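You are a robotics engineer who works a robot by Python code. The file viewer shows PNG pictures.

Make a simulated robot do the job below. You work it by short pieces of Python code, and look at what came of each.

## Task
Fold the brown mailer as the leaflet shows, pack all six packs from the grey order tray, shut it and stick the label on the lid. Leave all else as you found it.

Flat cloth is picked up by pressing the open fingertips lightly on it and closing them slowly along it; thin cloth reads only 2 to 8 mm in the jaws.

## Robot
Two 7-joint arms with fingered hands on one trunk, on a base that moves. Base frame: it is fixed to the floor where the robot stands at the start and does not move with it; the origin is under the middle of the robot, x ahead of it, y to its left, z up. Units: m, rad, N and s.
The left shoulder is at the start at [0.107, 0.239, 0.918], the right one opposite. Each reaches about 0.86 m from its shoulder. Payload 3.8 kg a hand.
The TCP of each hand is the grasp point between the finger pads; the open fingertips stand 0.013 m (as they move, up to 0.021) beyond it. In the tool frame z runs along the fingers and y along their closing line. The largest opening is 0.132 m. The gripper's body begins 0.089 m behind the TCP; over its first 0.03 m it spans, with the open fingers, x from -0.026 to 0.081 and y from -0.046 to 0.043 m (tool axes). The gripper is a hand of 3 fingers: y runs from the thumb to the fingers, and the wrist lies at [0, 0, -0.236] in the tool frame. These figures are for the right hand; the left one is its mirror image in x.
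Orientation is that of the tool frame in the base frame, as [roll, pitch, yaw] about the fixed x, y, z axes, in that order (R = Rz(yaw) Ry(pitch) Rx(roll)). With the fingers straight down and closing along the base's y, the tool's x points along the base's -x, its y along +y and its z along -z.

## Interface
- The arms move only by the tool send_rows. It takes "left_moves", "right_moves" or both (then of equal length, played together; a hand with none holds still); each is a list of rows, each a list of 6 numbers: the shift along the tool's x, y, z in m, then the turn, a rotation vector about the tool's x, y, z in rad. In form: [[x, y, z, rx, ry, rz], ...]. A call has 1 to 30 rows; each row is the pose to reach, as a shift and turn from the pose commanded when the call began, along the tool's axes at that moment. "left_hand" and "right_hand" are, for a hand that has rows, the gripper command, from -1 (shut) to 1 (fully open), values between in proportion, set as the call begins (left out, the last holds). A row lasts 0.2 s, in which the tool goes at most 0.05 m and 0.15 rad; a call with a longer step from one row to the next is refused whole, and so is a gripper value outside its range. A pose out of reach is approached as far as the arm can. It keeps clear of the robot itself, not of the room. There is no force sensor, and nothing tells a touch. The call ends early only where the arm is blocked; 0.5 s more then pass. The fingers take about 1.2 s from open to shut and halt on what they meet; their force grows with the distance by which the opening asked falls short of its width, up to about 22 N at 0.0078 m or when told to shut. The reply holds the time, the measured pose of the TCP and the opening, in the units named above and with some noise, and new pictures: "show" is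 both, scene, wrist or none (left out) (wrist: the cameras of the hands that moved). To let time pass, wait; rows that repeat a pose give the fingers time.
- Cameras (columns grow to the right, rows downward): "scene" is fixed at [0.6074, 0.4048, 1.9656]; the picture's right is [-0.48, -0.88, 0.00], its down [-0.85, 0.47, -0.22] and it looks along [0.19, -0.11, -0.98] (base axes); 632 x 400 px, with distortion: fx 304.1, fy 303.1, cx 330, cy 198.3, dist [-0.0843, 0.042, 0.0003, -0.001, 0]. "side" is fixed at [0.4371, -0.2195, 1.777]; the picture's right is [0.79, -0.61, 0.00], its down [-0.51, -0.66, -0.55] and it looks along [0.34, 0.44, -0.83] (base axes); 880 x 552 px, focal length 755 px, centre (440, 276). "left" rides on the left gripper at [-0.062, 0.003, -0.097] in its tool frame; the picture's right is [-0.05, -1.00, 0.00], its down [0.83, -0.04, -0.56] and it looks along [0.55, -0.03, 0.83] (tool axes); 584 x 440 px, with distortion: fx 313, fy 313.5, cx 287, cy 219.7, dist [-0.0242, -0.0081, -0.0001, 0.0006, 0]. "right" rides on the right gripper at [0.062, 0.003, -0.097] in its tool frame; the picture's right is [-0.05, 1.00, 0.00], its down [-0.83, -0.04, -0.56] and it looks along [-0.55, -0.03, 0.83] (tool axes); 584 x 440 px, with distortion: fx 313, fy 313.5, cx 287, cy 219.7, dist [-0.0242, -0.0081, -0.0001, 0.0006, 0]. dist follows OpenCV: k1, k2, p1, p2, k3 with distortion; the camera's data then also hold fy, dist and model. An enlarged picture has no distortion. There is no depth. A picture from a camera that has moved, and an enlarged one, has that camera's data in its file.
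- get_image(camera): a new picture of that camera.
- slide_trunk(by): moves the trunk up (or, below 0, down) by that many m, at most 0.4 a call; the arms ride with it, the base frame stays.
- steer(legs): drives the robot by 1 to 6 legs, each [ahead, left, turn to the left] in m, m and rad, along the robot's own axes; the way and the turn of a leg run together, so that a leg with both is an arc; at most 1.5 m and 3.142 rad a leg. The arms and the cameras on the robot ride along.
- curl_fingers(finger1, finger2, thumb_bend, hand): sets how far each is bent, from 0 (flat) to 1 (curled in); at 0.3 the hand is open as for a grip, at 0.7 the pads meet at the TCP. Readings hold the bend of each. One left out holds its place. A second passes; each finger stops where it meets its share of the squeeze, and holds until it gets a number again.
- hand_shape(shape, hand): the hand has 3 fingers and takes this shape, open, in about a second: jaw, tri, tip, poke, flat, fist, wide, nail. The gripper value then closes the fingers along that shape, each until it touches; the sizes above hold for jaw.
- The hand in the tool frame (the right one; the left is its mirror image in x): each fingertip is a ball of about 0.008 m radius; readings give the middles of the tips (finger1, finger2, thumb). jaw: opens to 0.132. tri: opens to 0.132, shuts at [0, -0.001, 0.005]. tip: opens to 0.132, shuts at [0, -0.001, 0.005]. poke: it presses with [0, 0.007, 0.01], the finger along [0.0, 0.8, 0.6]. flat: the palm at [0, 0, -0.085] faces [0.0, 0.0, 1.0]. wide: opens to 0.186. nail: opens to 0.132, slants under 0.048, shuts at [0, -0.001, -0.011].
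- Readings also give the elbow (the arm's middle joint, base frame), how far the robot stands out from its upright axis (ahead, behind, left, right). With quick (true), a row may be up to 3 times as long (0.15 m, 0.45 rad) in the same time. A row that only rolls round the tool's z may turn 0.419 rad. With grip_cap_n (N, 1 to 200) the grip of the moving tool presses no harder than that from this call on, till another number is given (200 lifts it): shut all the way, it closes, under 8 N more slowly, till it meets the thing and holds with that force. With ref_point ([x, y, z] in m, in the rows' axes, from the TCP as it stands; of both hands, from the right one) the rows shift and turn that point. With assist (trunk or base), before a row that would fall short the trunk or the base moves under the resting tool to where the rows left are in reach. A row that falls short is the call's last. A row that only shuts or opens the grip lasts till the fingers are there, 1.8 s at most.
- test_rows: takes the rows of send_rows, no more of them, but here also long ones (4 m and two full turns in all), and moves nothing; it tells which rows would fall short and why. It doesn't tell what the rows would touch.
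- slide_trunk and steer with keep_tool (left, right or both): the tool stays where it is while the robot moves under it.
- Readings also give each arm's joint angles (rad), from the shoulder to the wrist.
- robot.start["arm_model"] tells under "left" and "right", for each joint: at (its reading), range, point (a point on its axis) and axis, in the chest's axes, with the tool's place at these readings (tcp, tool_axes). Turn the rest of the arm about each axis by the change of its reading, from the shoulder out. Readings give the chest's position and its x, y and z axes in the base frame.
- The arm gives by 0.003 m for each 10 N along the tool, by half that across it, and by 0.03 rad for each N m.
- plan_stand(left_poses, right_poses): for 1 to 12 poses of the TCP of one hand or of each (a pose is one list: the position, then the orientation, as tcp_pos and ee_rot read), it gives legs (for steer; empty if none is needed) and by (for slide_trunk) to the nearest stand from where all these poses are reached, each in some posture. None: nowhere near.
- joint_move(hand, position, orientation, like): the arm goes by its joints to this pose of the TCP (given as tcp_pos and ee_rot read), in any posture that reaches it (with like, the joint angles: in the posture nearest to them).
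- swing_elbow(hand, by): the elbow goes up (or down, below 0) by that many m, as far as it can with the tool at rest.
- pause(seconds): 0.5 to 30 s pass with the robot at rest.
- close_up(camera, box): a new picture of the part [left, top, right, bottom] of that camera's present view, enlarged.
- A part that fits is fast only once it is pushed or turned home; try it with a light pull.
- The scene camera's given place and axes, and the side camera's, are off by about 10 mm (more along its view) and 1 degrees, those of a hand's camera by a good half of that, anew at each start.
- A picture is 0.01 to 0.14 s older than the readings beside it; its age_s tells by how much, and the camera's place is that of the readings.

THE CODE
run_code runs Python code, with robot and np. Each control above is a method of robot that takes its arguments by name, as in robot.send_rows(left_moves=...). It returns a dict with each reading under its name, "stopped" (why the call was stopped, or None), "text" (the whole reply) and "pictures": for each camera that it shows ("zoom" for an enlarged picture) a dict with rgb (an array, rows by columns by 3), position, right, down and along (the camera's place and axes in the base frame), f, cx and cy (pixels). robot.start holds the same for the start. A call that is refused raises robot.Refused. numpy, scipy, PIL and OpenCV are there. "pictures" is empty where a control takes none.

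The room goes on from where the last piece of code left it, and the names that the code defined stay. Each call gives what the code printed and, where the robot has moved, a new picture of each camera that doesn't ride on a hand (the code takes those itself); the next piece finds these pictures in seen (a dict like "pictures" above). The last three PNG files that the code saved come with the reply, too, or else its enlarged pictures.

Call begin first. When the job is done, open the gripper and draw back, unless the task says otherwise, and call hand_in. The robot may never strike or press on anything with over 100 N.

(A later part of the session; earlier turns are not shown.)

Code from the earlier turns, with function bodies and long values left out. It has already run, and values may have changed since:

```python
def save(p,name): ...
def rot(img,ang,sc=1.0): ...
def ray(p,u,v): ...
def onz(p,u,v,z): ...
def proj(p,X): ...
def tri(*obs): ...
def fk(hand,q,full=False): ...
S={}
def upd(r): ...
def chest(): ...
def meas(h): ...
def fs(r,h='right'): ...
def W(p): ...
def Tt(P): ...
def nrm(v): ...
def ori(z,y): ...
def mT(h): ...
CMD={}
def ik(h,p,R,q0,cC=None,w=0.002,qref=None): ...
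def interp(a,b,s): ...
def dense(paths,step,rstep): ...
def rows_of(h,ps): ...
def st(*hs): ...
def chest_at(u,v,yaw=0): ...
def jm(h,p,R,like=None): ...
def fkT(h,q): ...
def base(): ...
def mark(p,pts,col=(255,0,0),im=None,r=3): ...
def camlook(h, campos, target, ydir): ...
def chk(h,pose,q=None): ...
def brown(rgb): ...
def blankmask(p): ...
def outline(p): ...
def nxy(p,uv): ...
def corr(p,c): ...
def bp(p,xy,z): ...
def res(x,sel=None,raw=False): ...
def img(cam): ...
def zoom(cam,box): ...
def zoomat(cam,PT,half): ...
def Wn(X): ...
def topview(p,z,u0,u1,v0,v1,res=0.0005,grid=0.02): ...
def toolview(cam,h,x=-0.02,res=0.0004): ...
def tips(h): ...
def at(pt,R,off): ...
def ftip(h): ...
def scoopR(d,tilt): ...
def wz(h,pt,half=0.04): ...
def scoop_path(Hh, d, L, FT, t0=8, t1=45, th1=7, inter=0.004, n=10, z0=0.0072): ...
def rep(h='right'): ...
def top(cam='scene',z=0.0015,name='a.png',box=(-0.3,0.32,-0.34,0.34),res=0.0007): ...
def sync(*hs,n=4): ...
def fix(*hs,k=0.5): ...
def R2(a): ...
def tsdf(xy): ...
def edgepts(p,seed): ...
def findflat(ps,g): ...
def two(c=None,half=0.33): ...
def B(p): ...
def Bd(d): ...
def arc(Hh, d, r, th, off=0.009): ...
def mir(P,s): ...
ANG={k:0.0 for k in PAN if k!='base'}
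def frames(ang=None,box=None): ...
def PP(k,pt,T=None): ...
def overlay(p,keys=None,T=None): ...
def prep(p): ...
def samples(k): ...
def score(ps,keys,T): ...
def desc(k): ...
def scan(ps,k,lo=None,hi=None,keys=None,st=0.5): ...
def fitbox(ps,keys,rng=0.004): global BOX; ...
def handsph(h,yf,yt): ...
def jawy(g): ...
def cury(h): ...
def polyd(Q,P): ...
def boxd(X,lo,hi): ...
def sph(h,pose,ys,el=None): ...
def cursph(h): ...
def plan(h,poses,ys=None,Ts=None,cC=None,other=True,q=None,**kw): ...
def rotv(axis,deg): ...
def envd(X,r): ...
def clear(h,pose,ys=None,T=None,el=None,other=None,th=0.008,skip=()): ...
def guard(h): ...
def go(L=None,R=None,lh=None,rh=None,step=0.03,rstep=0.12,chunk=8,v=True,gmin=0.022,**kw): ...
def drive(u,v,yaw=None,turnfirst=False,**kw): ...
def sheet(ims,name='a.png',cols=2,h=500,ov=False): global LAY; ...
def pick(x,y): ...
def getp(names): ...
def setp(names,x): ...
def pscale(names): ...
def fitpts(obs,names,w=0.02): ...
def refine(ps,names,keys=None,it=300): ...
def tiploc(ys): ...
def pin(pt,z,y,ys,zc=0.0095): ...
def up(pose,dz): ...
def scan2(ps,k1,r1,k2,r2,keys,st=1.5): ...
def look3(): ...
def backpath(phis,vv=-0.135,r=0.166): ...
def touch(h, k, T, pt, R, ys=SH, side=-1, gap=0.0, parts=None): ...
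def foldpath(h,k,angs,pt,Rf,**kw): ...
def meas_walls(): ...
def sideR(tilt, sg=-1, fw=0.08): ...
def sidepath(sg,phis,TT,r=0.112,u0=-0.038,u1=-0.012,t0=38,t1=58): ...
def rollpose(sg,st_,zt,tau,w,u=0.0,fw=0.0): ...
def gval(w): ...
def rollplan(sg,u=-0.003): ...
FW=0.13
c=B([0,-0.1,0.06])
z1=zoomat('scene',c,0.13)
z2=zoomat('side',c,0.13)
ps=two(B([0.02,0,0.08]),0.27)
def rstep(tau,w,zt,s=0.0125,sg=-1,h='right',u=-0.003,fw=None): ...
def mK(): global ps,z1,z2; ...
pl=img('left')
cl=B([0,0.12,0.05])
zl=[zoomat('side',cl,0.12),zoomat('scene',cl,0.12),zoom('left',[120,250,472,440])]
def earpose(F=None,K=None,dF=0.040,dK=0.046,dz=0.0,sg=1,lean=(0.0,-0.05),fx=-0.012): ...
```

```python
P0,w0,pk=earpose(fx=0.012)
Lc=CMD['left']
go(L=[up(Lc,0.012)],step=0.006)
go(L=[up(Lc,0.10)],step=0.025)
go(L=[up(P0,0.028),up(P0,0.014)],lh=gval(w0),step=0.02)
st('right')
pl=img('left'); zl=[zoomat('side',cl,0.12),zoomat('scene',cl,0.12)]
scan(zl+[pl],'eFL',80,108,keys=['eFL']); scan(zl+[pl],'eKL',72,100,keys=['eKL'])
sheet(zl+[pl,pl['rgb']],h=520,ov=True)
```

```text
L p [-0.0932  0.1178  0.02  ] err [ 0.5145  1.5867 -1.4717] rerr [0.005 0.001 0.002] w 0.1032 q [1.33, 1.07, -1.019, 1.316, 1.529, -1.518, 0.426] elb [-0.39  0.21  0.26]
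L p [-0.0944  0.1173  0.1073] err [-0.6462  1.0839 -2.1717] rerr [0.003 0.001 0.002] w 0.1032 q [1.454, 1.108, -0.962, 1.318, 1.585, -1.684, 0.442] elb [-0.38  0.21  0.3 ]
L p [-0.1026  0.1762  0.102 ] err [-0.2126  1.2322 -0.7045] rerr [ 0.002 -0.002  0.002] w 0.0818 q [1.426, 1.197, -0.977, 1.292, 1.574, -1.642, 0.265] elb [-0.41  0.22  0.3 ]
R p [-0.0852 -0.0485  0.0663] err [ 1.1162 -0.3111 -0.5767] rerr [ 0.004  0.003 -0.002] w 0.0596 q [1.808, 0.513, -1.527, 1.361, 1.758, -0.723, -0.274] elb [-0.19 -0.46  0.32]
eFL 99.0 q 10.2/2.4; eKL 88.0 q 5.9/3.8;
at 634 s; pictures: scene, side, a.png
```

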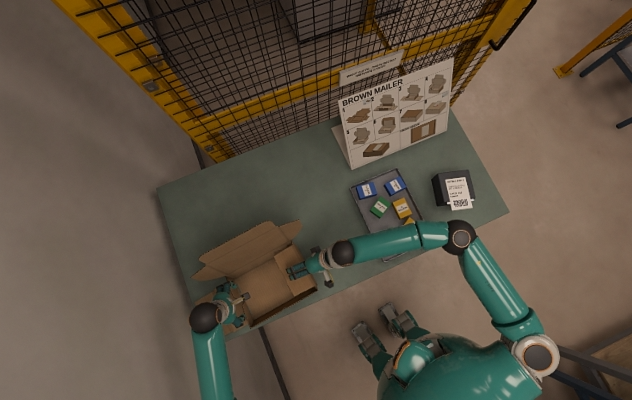

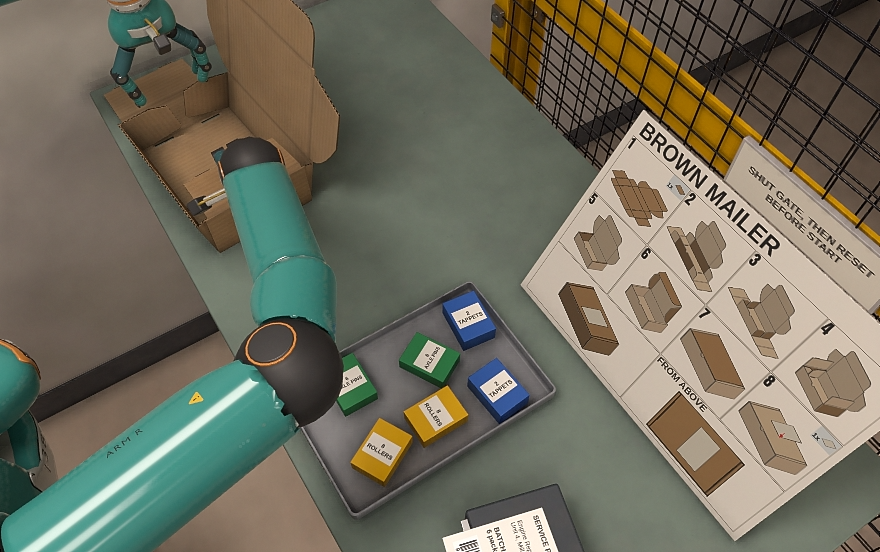

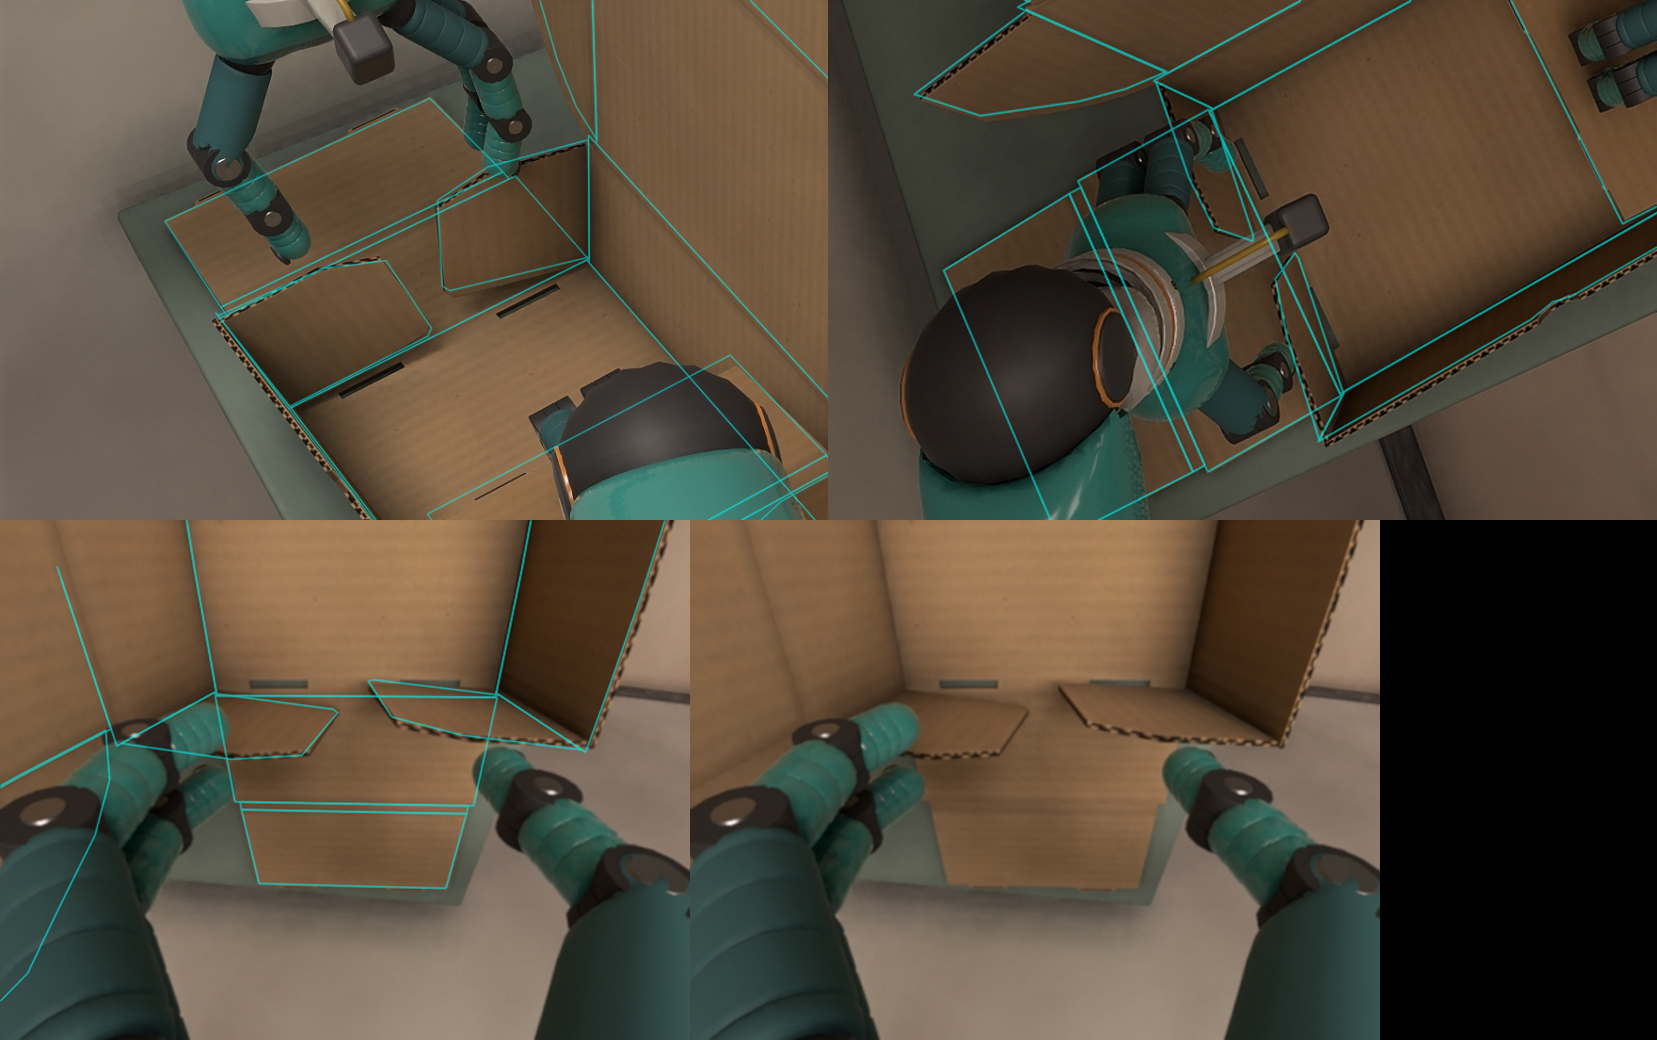

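```python
ANG.update(eFL=98,eKL=88.5); mK()
P0,w0,pk=earpose(fx=0.012)
go(L=[up(P0,0.005),up(P0,0.0005)],lh=gval(w0)+0.02,step=0.004)
pl0=img('left')
F0,K0=ANG['F'],ANG['K']
for s in (0.35,0.7):
    P1,w1,_=earpose(F0+(88-F0)*s,K0+(88-K0)*s,fx=0.012)
    go(L=[up(P1,-0.001)],lh=gval(w1),step=0.0015)
st('right'); mK()
pl=img('left'); zl=[zoomat('side',cl,0.12),zoomat('scene',cl,0.12)]
sheet(zl+[pl0['rgb'],pl],h=520,ov=True)
```

```text
K 76.1337342420012 q 32.0/11.4; F 81.0 q 22.3/8.3; {'F': 80.6115, 'K': 76.5965, 'lid': 1.239} 95.0
L p [-0.1009  0.173   0.0892] err [ 2.0733 -0.9811  0.2254] rerr [0.003 0.    0.   ] w 0.0822 q [1.408, 1.185, -0.981, 1.286, 1.567, -1.627, 0.272] elb [-0.41  0.22  0.29]
L p [-0.1016  0.1733  0.0856] err [ 2.3334 -0.5549 -0.1019] rerr [ 0.003 -0.007  0.005] w 0.0564 q [1.401, 1.187, -0.979, 1.295, 1.566, -1.62, 0.276] elb [-0.41  0.22  0.29]
L p [-0.1042  0.1747  0.0838] err [0.7336 0.9119 0.1231] rerr [ 0.    -0.005 -0.002] w 0.0666 q [1.401, 1.18, -0.983, 1.278, 1.569, -1.632, 0.255] elb [-0.41  0.22  0.29]
R p [-0.085  -0.048   0.0663] err [ 1.3717  0.2131 -0.5767] rerr [ 0.001  0.002 -0.001] w 0.0603 q [1.81, 0.511, -1.527, 1.358, 1.758, -0.723, -0.276] elb [-0.19 -0.47  0.32]
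K 88.5965307217469 q 15.5/12.8; F 92.0 q 7.3/6.0; {'F': 92.9632, 'K': 88.4417, 'lid': 1.5469} 34.9
at 638 s; pictures: scene, side, a.png
```

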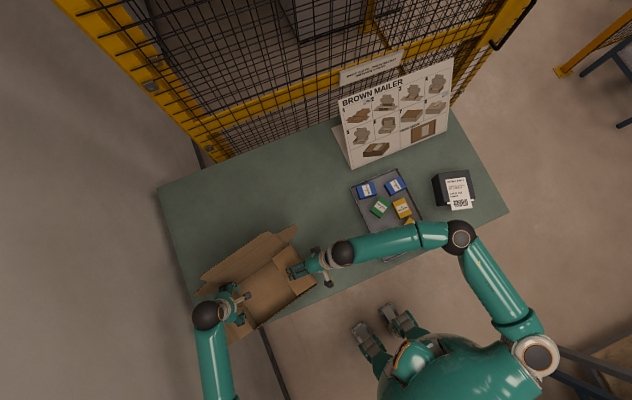

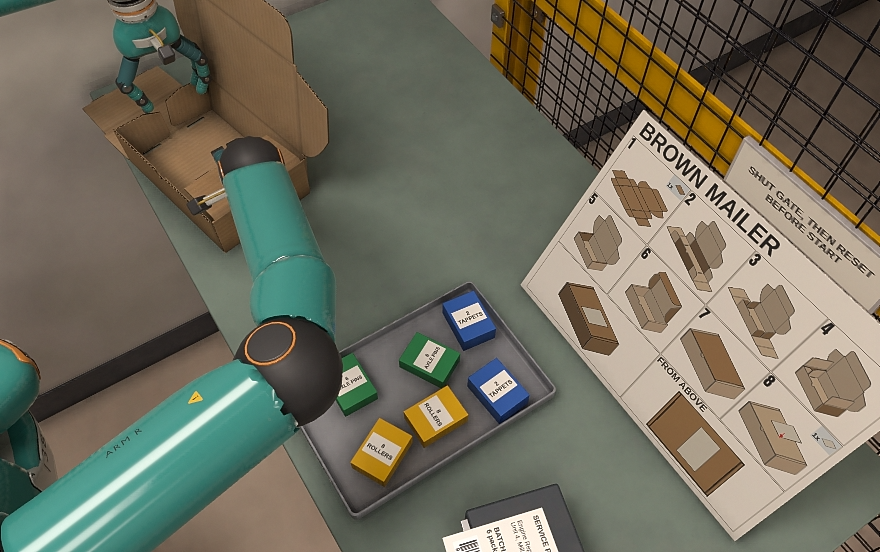

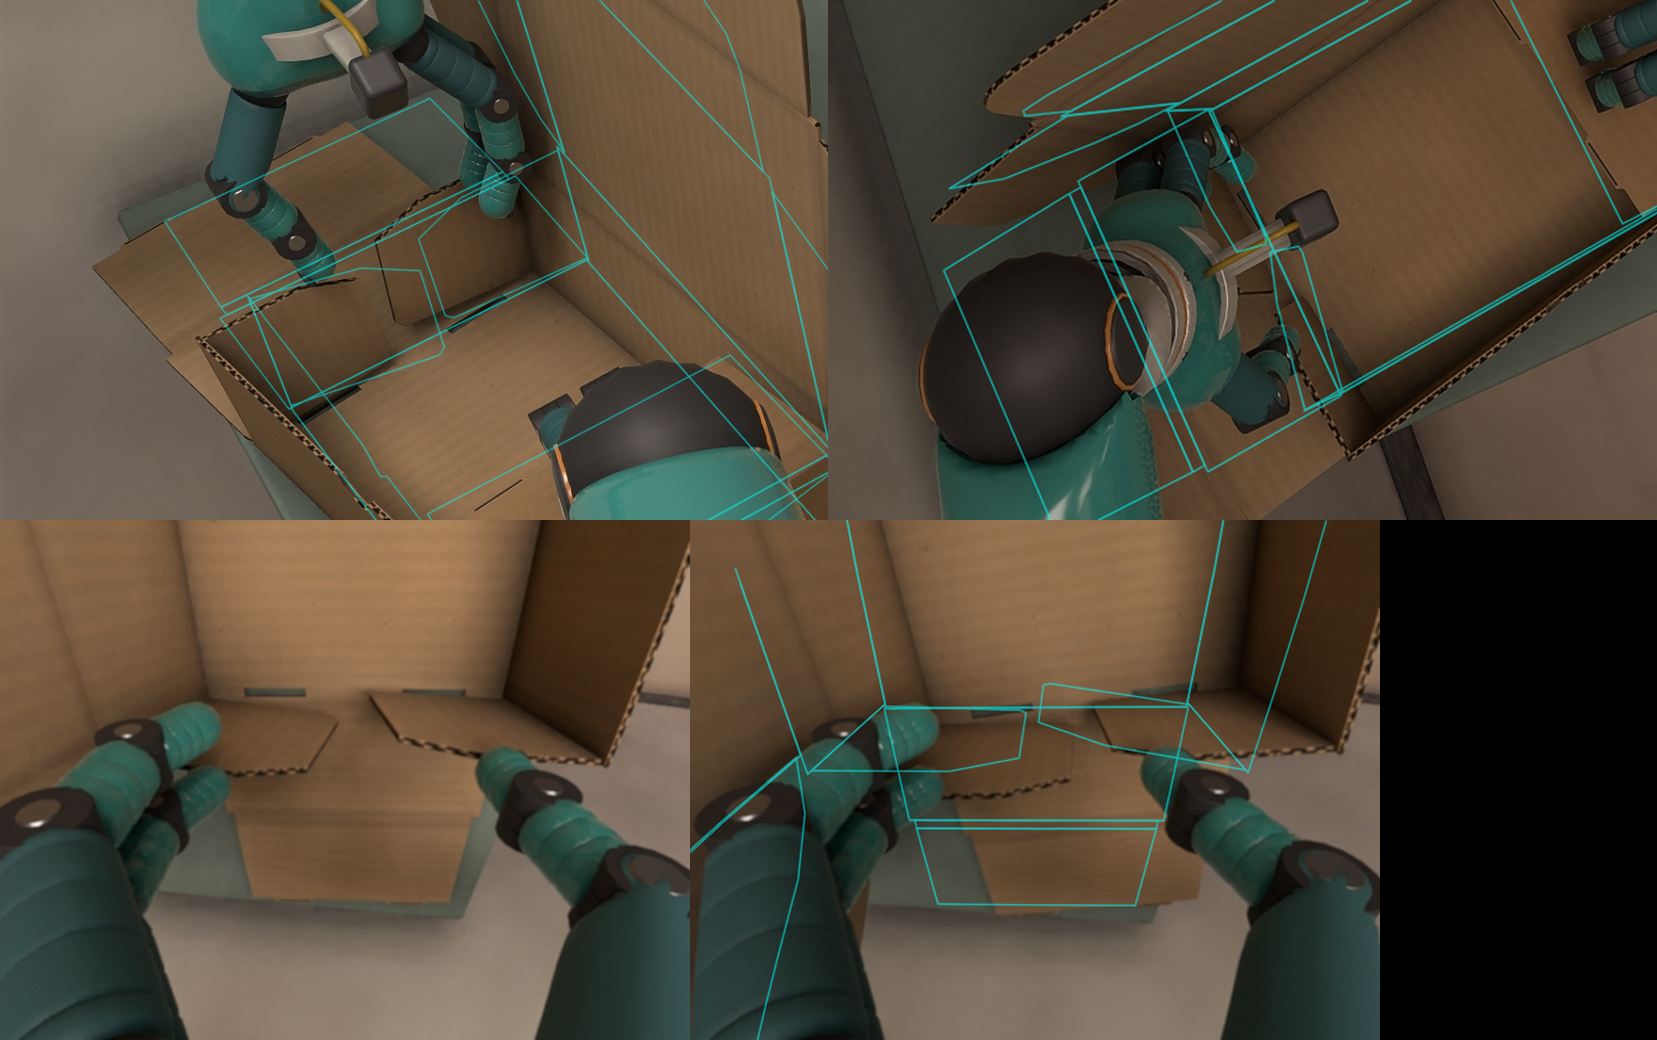

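```python
ANG.update(F=81,K=79,lid=1)
BOX=np.array([-0.103,0.060,0.089+0.09])
ps=two(B([0.02,0,0.08]),0.27)
KEYS=['base','F','lid','tuck','wL','wR','SL','IL','SR']
best=[]
for du in np.arange(-0.012,0.013,0.003):
  for dv in np.arange(-0.006,0.007,0.003):
    for dy in np.arange(-0.06,0.061,0.015):
        best.append((score(ps,['base','SL','TL','IL','SR','IR'],frames(box=BOX+[du,dv,dy])),du,dv,dy))
b=max(best); print(b); BOX=BOX+b[1:]
scan(ps,'K',72,92,keys=['K','lid','tuck','wL','wR']); scan(ps,'F',72,92,keys=['F'])
refine(ps+[pl],['u','v','yaw','F','K','lid'],keys=KEYS)
z1=zoomat('scene',c,0.13); z2=zoomat('side',c,0.13)
sheet(ps+[z1,pl],h=520,ov=True)
```

```text
(np.float64(53.44730846278658), np.float64(0.0029999999999999957), np.float64(-0.003), np.float64(0.03))
K 82.5 q 29.9/12.8; F 90.0 q 18.8/6.5; {'u': -0.1009, 'v': 0.0576, 'yaw': 0.2093, 'F': 90.6301, 'K': 83.5541, 'lid': -0.8009} 107.3
at 638 s; pictures: a.png
```

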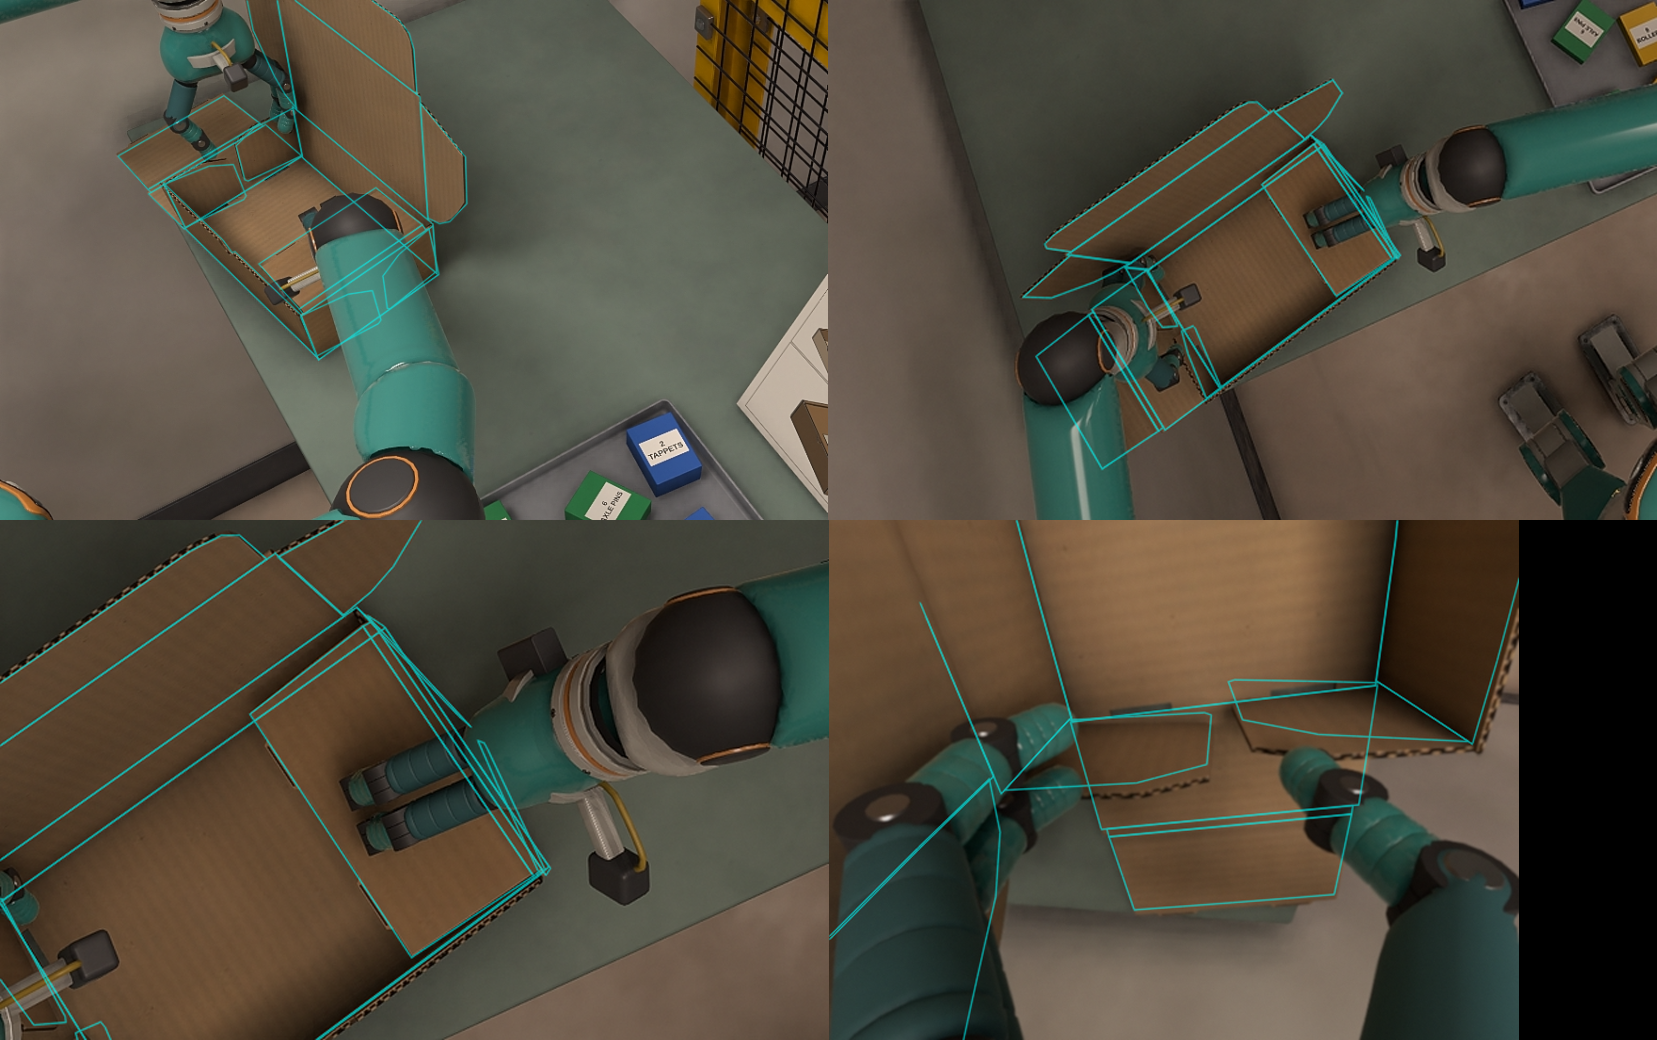

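```python
ANG.update(eFL=90,eKL=82,eFR=88,eKR=88)
def tobox(P): 
    c_,s_=np.cos(BOX[2]),np.sin(BOX[2]); d=np.atleast_2d(P)-[BOX[0],BOX[1],0]; return np.c_[c_*d[:,0]+s_*d[:,1],-s_*d[:,0]+c_*d[:,1],d[:,2]]
print(tobox(tips('right')), tobox(tips('left')))
seq=[(31,0.06,0.041),(26,0.054,0.04),(16,0.048,0.038),(7,0.041,0.034),(2,0.033,0.029),(0,0.024,0.025)]
plan('right',[rollpose(-1,0.0125,z,t,w,u=-0.008,fw=FW) for t,w,z in seq],ys=[jawy(gval(w)) for t,w,z in seq],skip=('IR','TR','SR','eFR','eKR'))
rstep(31,0.06,0.041,u=-0.008); st('left')
```

```text
[[-0.013  -0.0695  0.0841]
 [ 0.0099 -0.076   0.085 ]
 [-0.0096 -0.1361  0.0401]] [[ 0.0591  0.0956  0.0801]
 [ 0.0639  0.119   0.0788]
 [-0.0196  0.1226  0.079 ]]
0 [-0.087 -0.047  0.064] q [ 1.8  0.5 -1.5  1.3  1.8 -0.9 -0.5]  el [-0.19 -0.45  0.31] {}
1 [-0.087 -0.048  0.059] q [ 1.8  0.4 -1.5  1.2  1.8 -0.9 -0.5]  el [-0.2  -0.43  0.32] {}
2 [-0.087 -0.048  0.051] q [ 1.9  0.3 -1.6  1.1  1.8 -1.1 -0.5]  el [-0.21 -0.39  0.33] {}
3 [-0.087 -0.05   0.042] q [ 1.9  0.2 -1.6  0.9  1.8 -1.2 -0.5]  el [-0.23 -0.36  0.33] {}
4 [-0.086 -0.053  0.034] q [ 2.   0.1 -1.6  0.8  1.8 -1.3 -0.5]  el [-0.24 -0.33  0.32] {}
5 [-0.085 -0.058  0.029] q [ 2.   0.1 -1.7  0.8  1.8 -1.3 -0.5]  el [-0.24 -0.33  0.32] {}
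R p [-0.088  -0.0477  0.0645] err [-0.7137 -0.2759  0.0135] rerr [ 0.002  0.002 -0.001] w 0.0597 q [1.806, 0.457, -1.485, 1.255, 1.833, -0.855, -0.478] elb [-0.2  -0.45  0.31]
L p [-0.1039  0.1746  0.0837] err [1.0412 0.8383 0.0231] rerr [ 0.    -0.005 -0.002] w 0.0666 q [1.401, 1.18, -0.983, 1.278, 1.569, -1.632, 0.255] elb [-0.41  0.22  0.29]
at 639 s; pictures: scene, side
```

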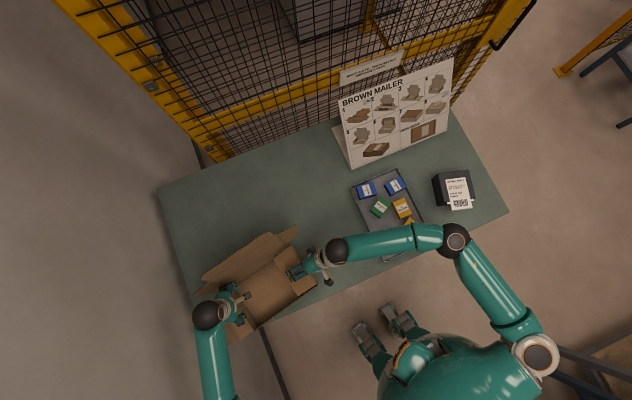

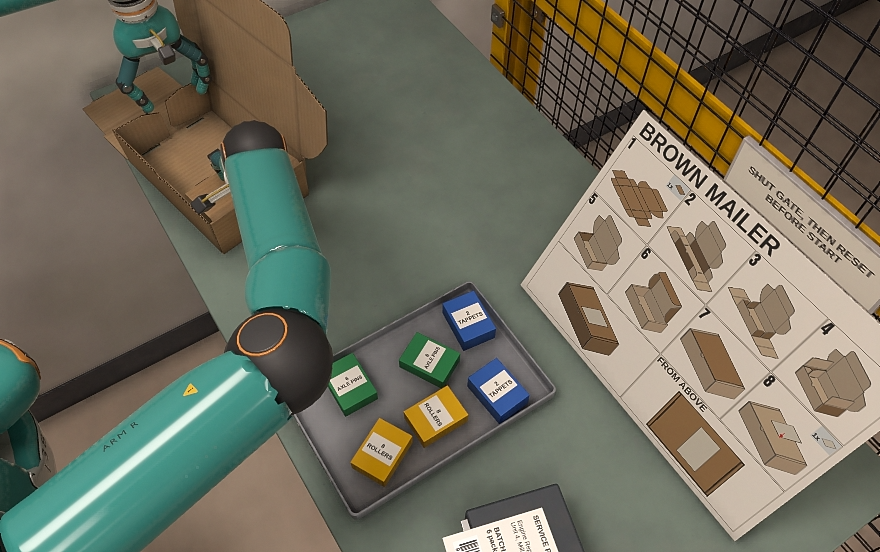

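```python
def err(h): return (mT(h)[0]-CMD[h][0])*1000
for t,w,z in [(26,0.054,0.04),(21,0.054,0.039),(16,0.048,0.038),(11,0.044,0.036)]:
    rstep(t,w,z,u=-0.008)
    if np.abs(err('right')).max()>3.5: print('resist'); break
z1=zoomat('scene',c,0.13); z2=zoomat('side',c,0.13)
sheet([z1,z2,img('right'),img('left')],h=520)
```

```text
R p [-0.0873 -0.0499  0.0592] err [-0.1842 -1.6721 -0.1465] rerr [ 0.006 -0.001 -0.002] w 0.0543 q [1.84, 0.417, -1.513, 1.211, 1.82, -0.918, -0.463] elb [-0.19 -0.43  0.32]
R p [-0.0859 -0.0472  0.0545] err [ 1.5187 -0.5779 -1.1044] rerr [ 0.004  0.    -0.002] w 0.0531 q [1.873, 0.351, -1.534, 1.131, 1.819, -0.995, -0.464] elb [-0.2  -0.41  0.32]
R p [-0.0863 -0.0478  0.0511] err [0.8397 0.4143 0.191 ] rerr [ 0.002 -0.003 -0.002] w 0.0474 q [1.902, 0.297, -1.559, 1.072, 1.812, -1.066, -0.459] elb [-0.21 -0.39  0.33]
R p [-0.0878 -0.0488  0.0446] err [-0.8744  0.3125 -1.2088] rerr [ 0.004 -0.    -0.001] w 0.0439 q [1.922, 0.237, -1.581, 1.002, 1.805, -1.133, -0.464] elb [-0.22 -0.37  0.33]
at 643 s; pictures: scene, side, a.png
```

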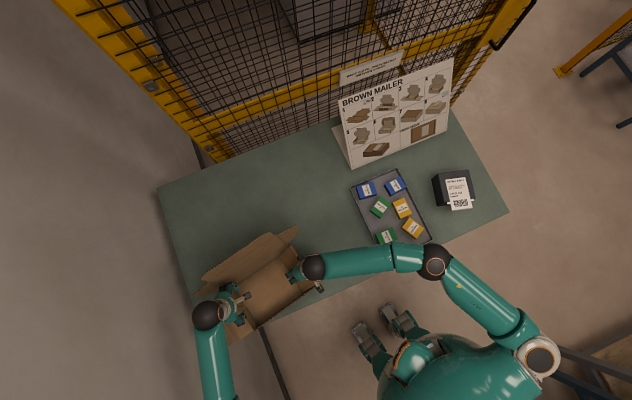

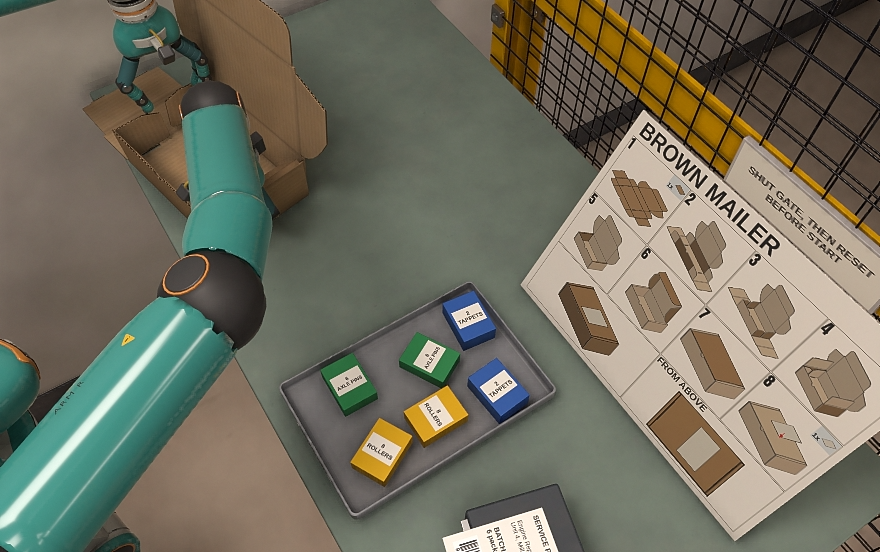

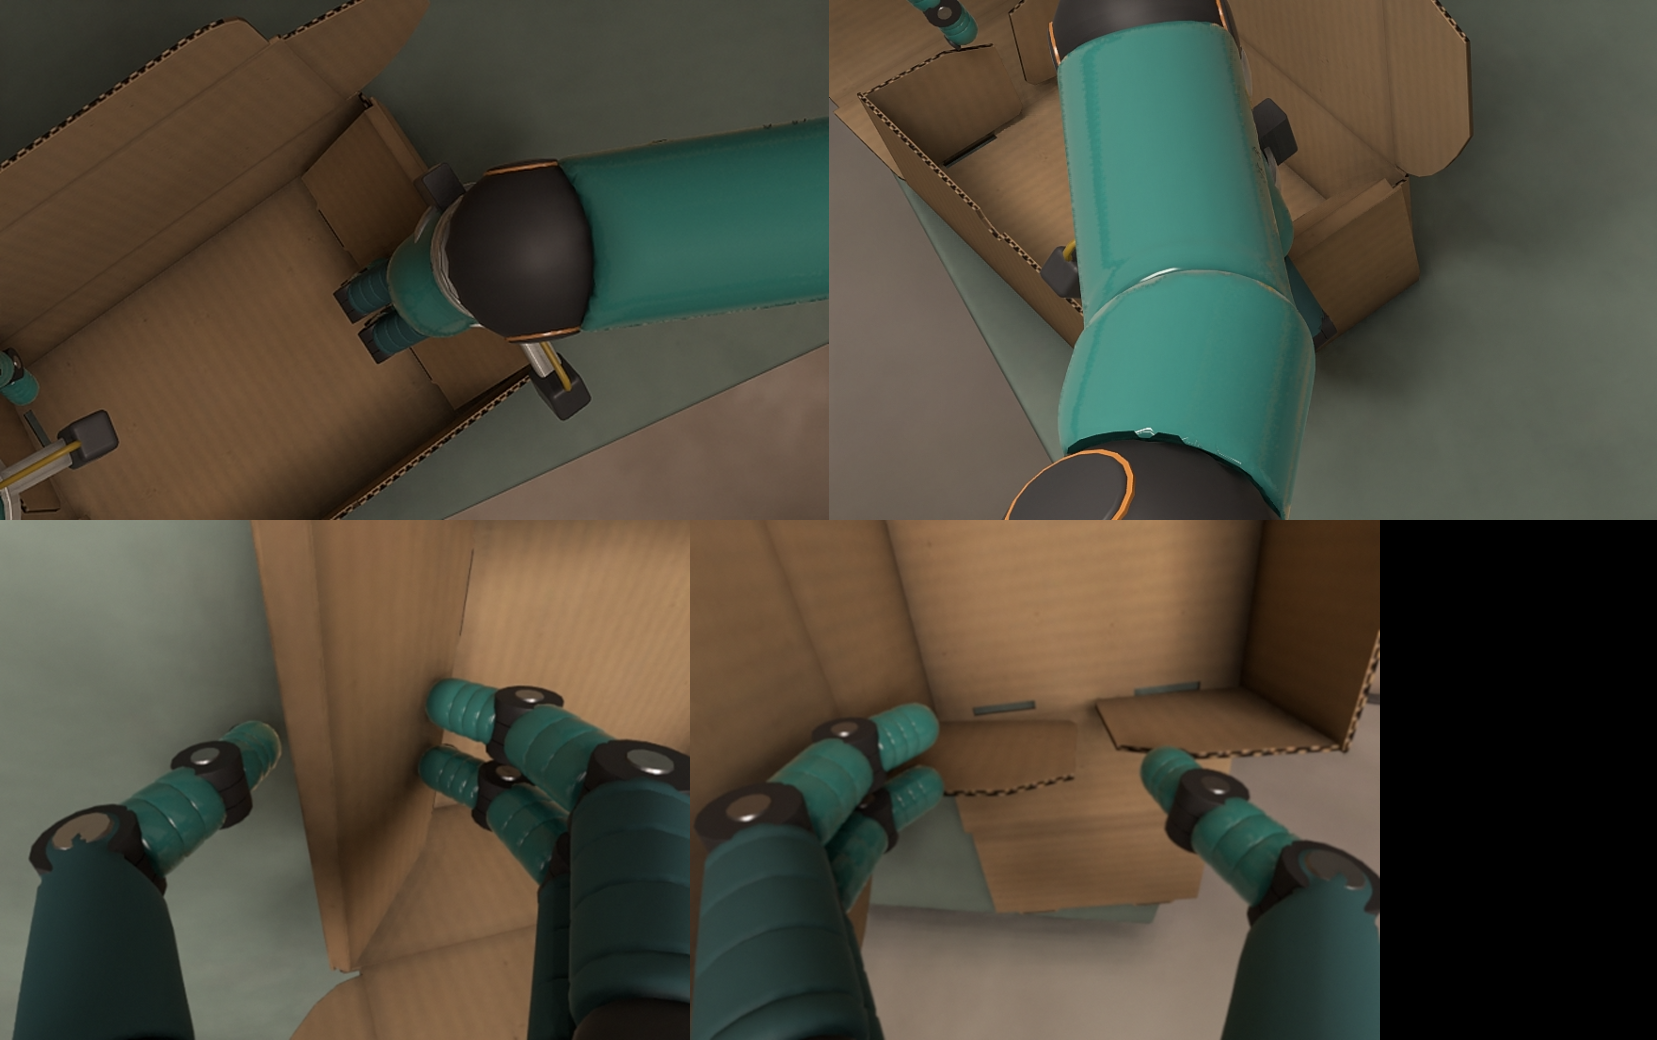

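```python
for t,w,z in [(6,0.039,0.033),(2,0.032,0.029),(0,0.024,0.025)]:
    rstep(t,w,z,u=-0.008)
    if np.abs(err('right')).max()>3.5: print('resist'); break
z1=zoomat('scene',c,0.13); z2=zoomat('side',c,0.13)
sheet([z1,z2,img('right'),zoom('right',[200,0,420,166])],h=520)
print(tobox(tips('right')))
```

```text
R p [-0.0863 -0.0518  0.0401] err [ 0.228  -0.9652  0.176 ] rerr [ 0.005 -0.    -0.   ] w 0.0385 q [1.939, 0.166, -1.602, 0.906, 1.801, -1.211, -0.489] elb [-0.22 -0.35  0.32]
R p [-0.0858 -0.0553  0.0332] err [ 0.0908 -1.419  -0.6367] rerr [-0.004  0.001 -0.003] w 0.0298 q [1.948, 0.096, -1.648, 0.808, 1.82, -1.262, -0.522] elb [-0.24 -0.33  0.32]
R p [-0.0849 -0.0572  0.0287] err [ 0.2624  0.4205 -0.2666] rerr [ 0.001  0.    -0.003] w 0.0202 q [1.948, 0.07, -1.658, 0.773, 1.813, -1.283, -0.532] elb [-0.24 -0.32  0.32]
[[-0.0191 -0.0998  0.0233]
 [ 0.0047 -0.0994  0.0261]
 [-0.0075 -0.1294  0.0268]]
at 647 s; pictures: scene, side, a.png
```

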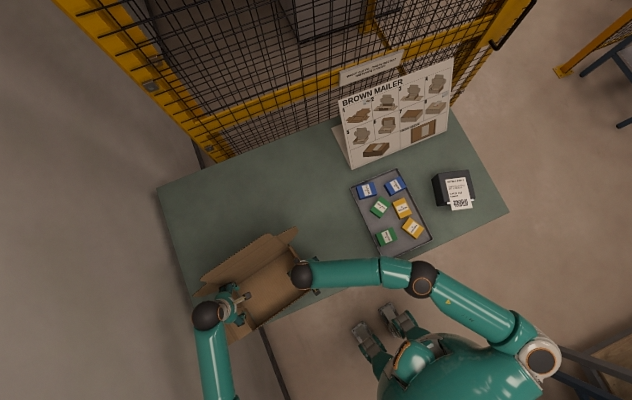

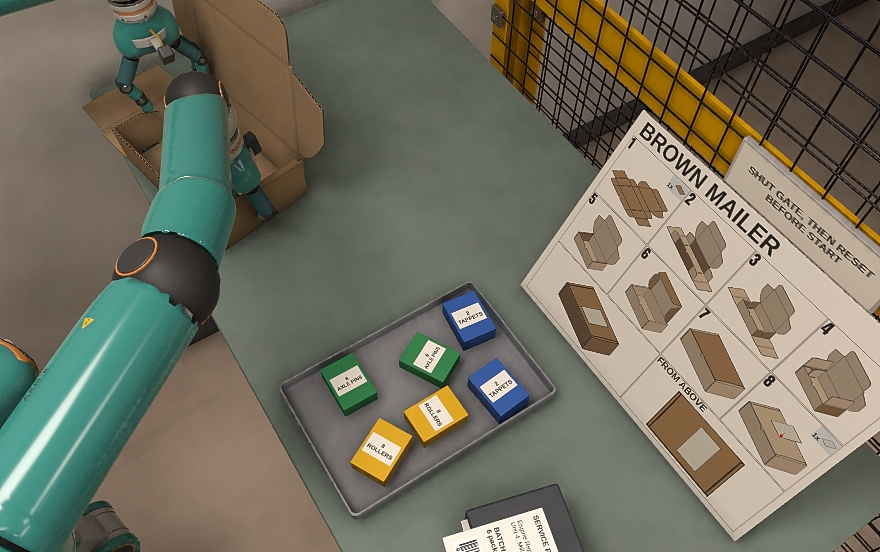

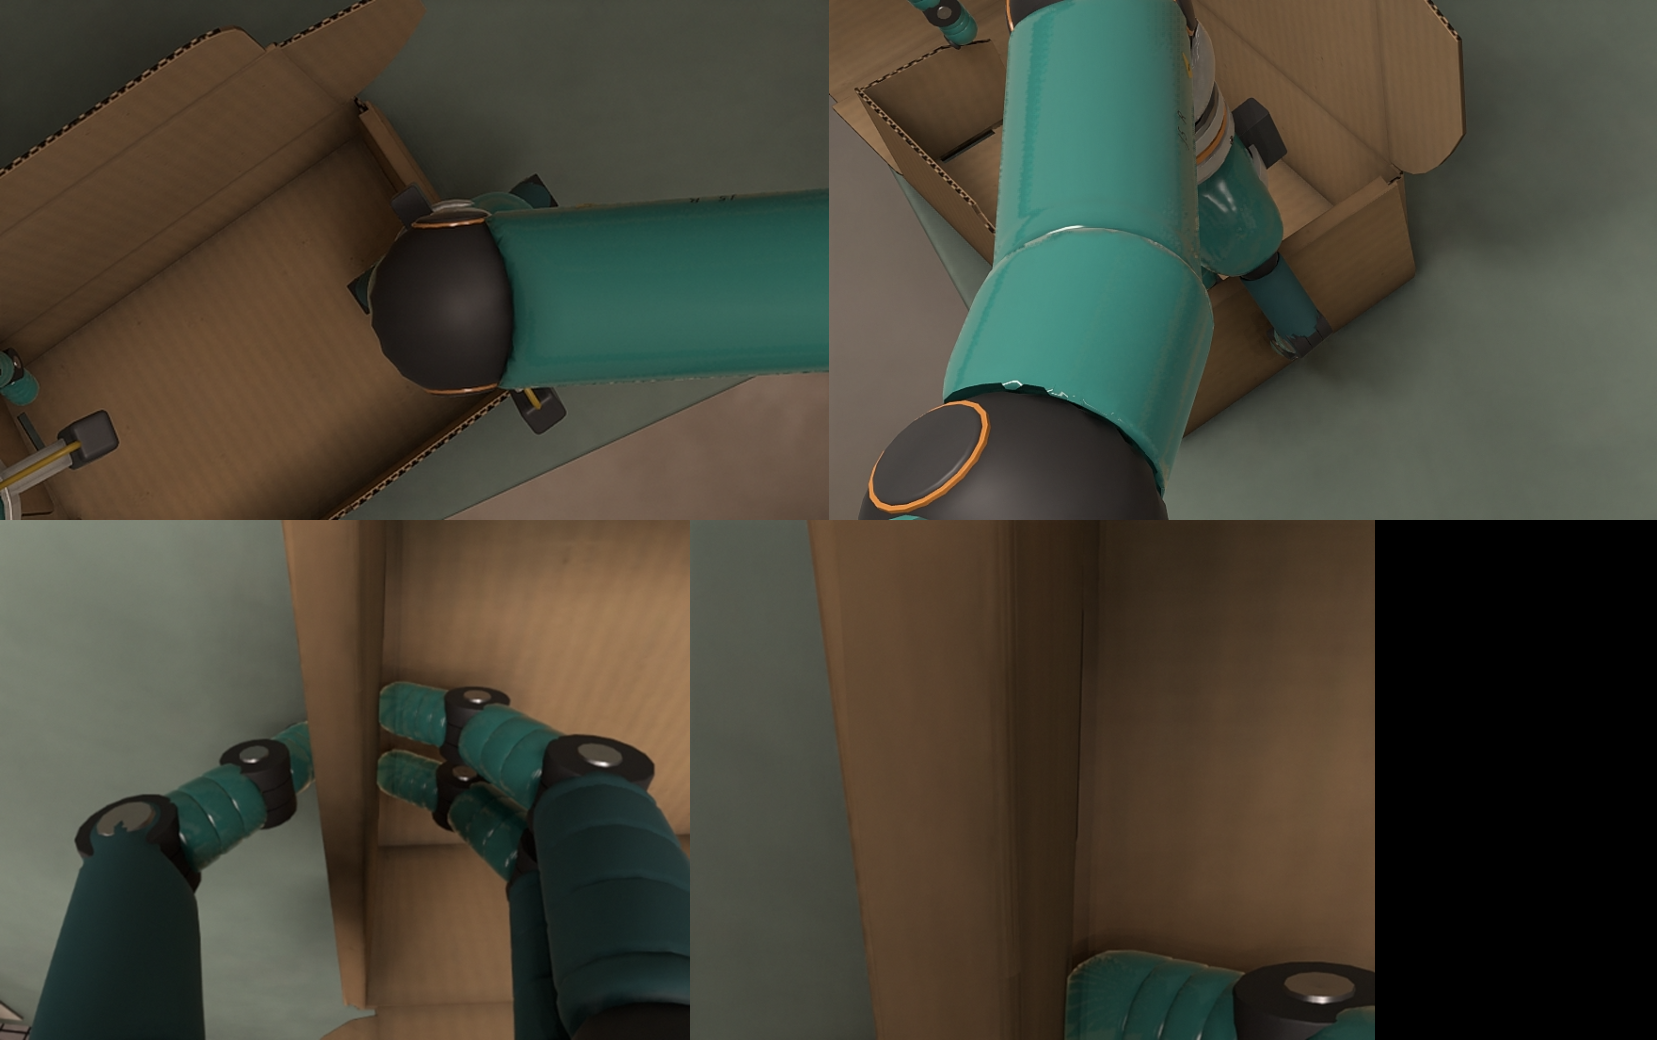

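```python
print(S['right_opening'] if 'right_opening' in S else [k for k in S])
go(R=CMD['right'],rh=-1); upd(robot.pause(seconds=0.8)); st('right')
print(tobox(tips('right')))
z1=zoomat('scene',c,0.13); z2=zoomat('side',c,0.13)
sheet([z1,z2,img('right'),zoom('right',[200,0,420,166])],h=520)
```

```text
['stopped', 't', 'left_tcp_pos', 'left_ee_rot', 'left_width', 'left_shape', 'left_bend', 'left_fingertips', 'left_joint angles', 'left_elbow', 'right_tcp_pos', 'right_ee_rot', 'right_width', 'right_shape', 'right_bend', 'right_fingertips', 'right_joint angles', 'right_elbow', 'trunk travel left (down, up)', 'robot x, y, heading', 'stands out', 'chest position', 'chest axes', "left joints allow a turn about the tool's z of", "right joints allow a turn about the tool's z of"]
R p [-0.0855 -0.0583  0.0279] err [-0.3393 -0.7361 -1.0666] rerr [-0.002 -0.    -0.003] w 0.0105 q [1.946, 0.077, -1.66, 0.784, 1.812, -1.281, -0.527] elb [-0.24 -0.33  0.32]
R p [-0.0845 -0.0584  0.0305] err [ 0.566  -0.7576  1.5334] rerr [-0.002 -0.    -0.003] w 0.0104 q [1.948, 0.077, -1.658, 0.784, 1.812, -1.283, -0.527] elb [-0.24 -0.33  0.32]
[[-0.0197 -0.1055  0.0243]
 [ 0.0042 -0.1055  0.0278]
 [-0.008  -0.1266  0.0288]]
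at 649 s; pictures: scene, side, a.png
```

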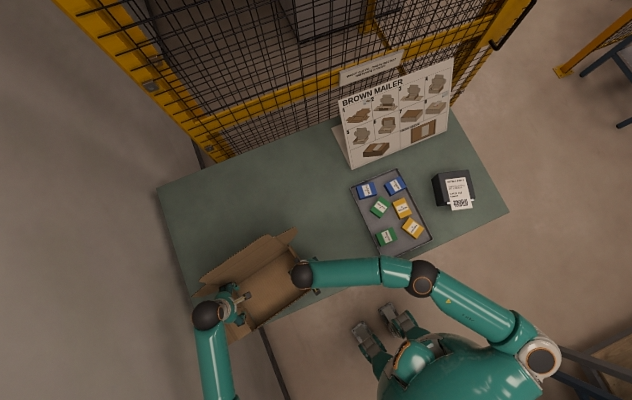

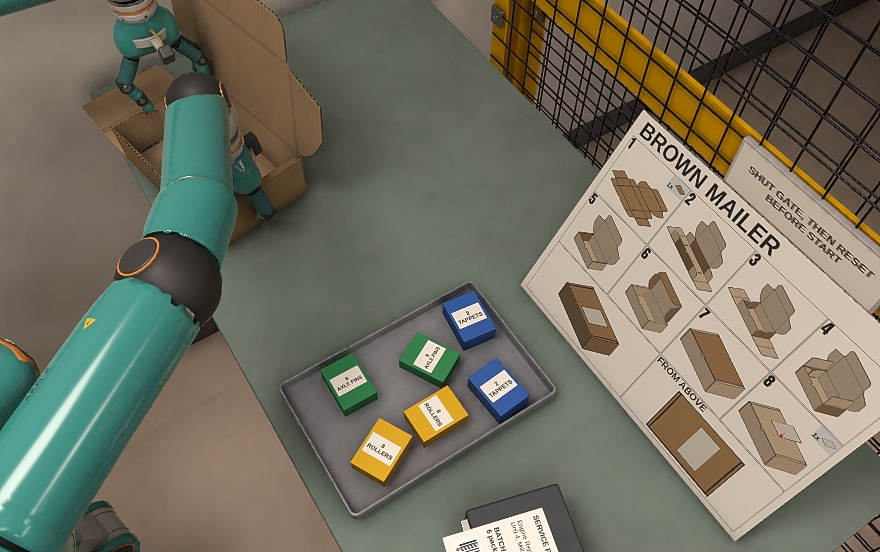

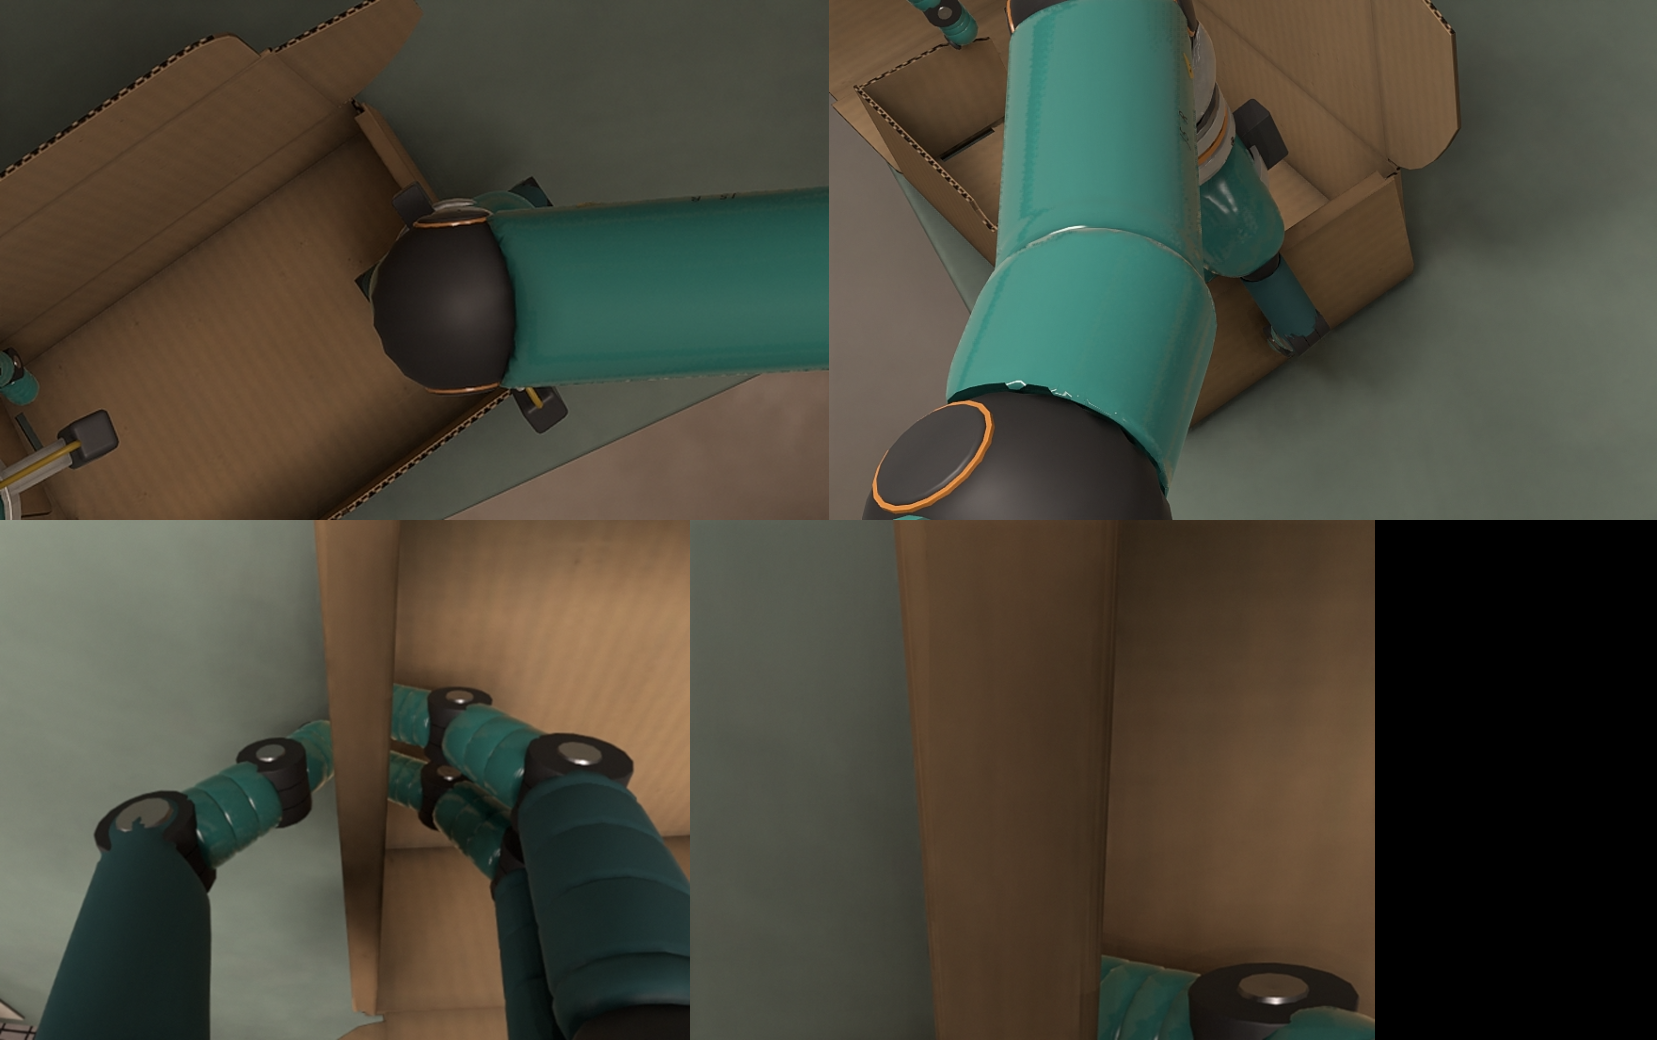

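```python
Pp=CMD['right']
go(R=[up(Pp,-0.003)],step=0.002); go(R=[Pp],step=0.002)
go(R=Pp,rh=gval(0.028)); upd(robot.pause(seconds=1.0)); st('right')
z1=zoomat('scene',c,0.13); z2=zoomat('side',c,0.13)
sheet([z1,z2,img('right'),zoom('right',[200,0,420,166])],h=520)
```

```text
R p [-0.0856 -0.0581  0.0274] err [-0.465  -0.446   1.4334] rerr [ 0.001 -0.002 -0.003] w 0.0104 q [1.943, 0.073, -1.66, 0.784, 1.808, -1.278, -0.524] elb [-0.24 -0.33  0.32]
R p [-0.0859 -0.0567  0.0272] err [-0.7859  0.9314 -1.7666] rerr [-0.002 -0.    -0.003] w 0.0103 q [1.944, 0.072, -1.656, 0.778, 1.808, -1.283, -0.527] elb [-0.24 -0.33  0.32]
R p [-0.0849 -0.0561  0.0276] err [ 0.1669  1.5164 -1.3666] rerr [-0.002 -0.    -0.003] w 0.0307 q [1.946, 0.07, -1.656, 0.777, 1.808, -1.283, -0.527] elb [-0.24 -0.33  0.32]
R p [-0.0848 -0.0562  0.0275] err [ 0.2752  1.4254 -1.4666] rerr [-0.002 -0.    -0.003] w 0.0281 q [1.946, 0.07, -1.656, 0.777, 1.808, -1.285, -0.527] elb [-0.24 -0.33  0.32]
at 653 s; pictures: scene, side, a.png
```

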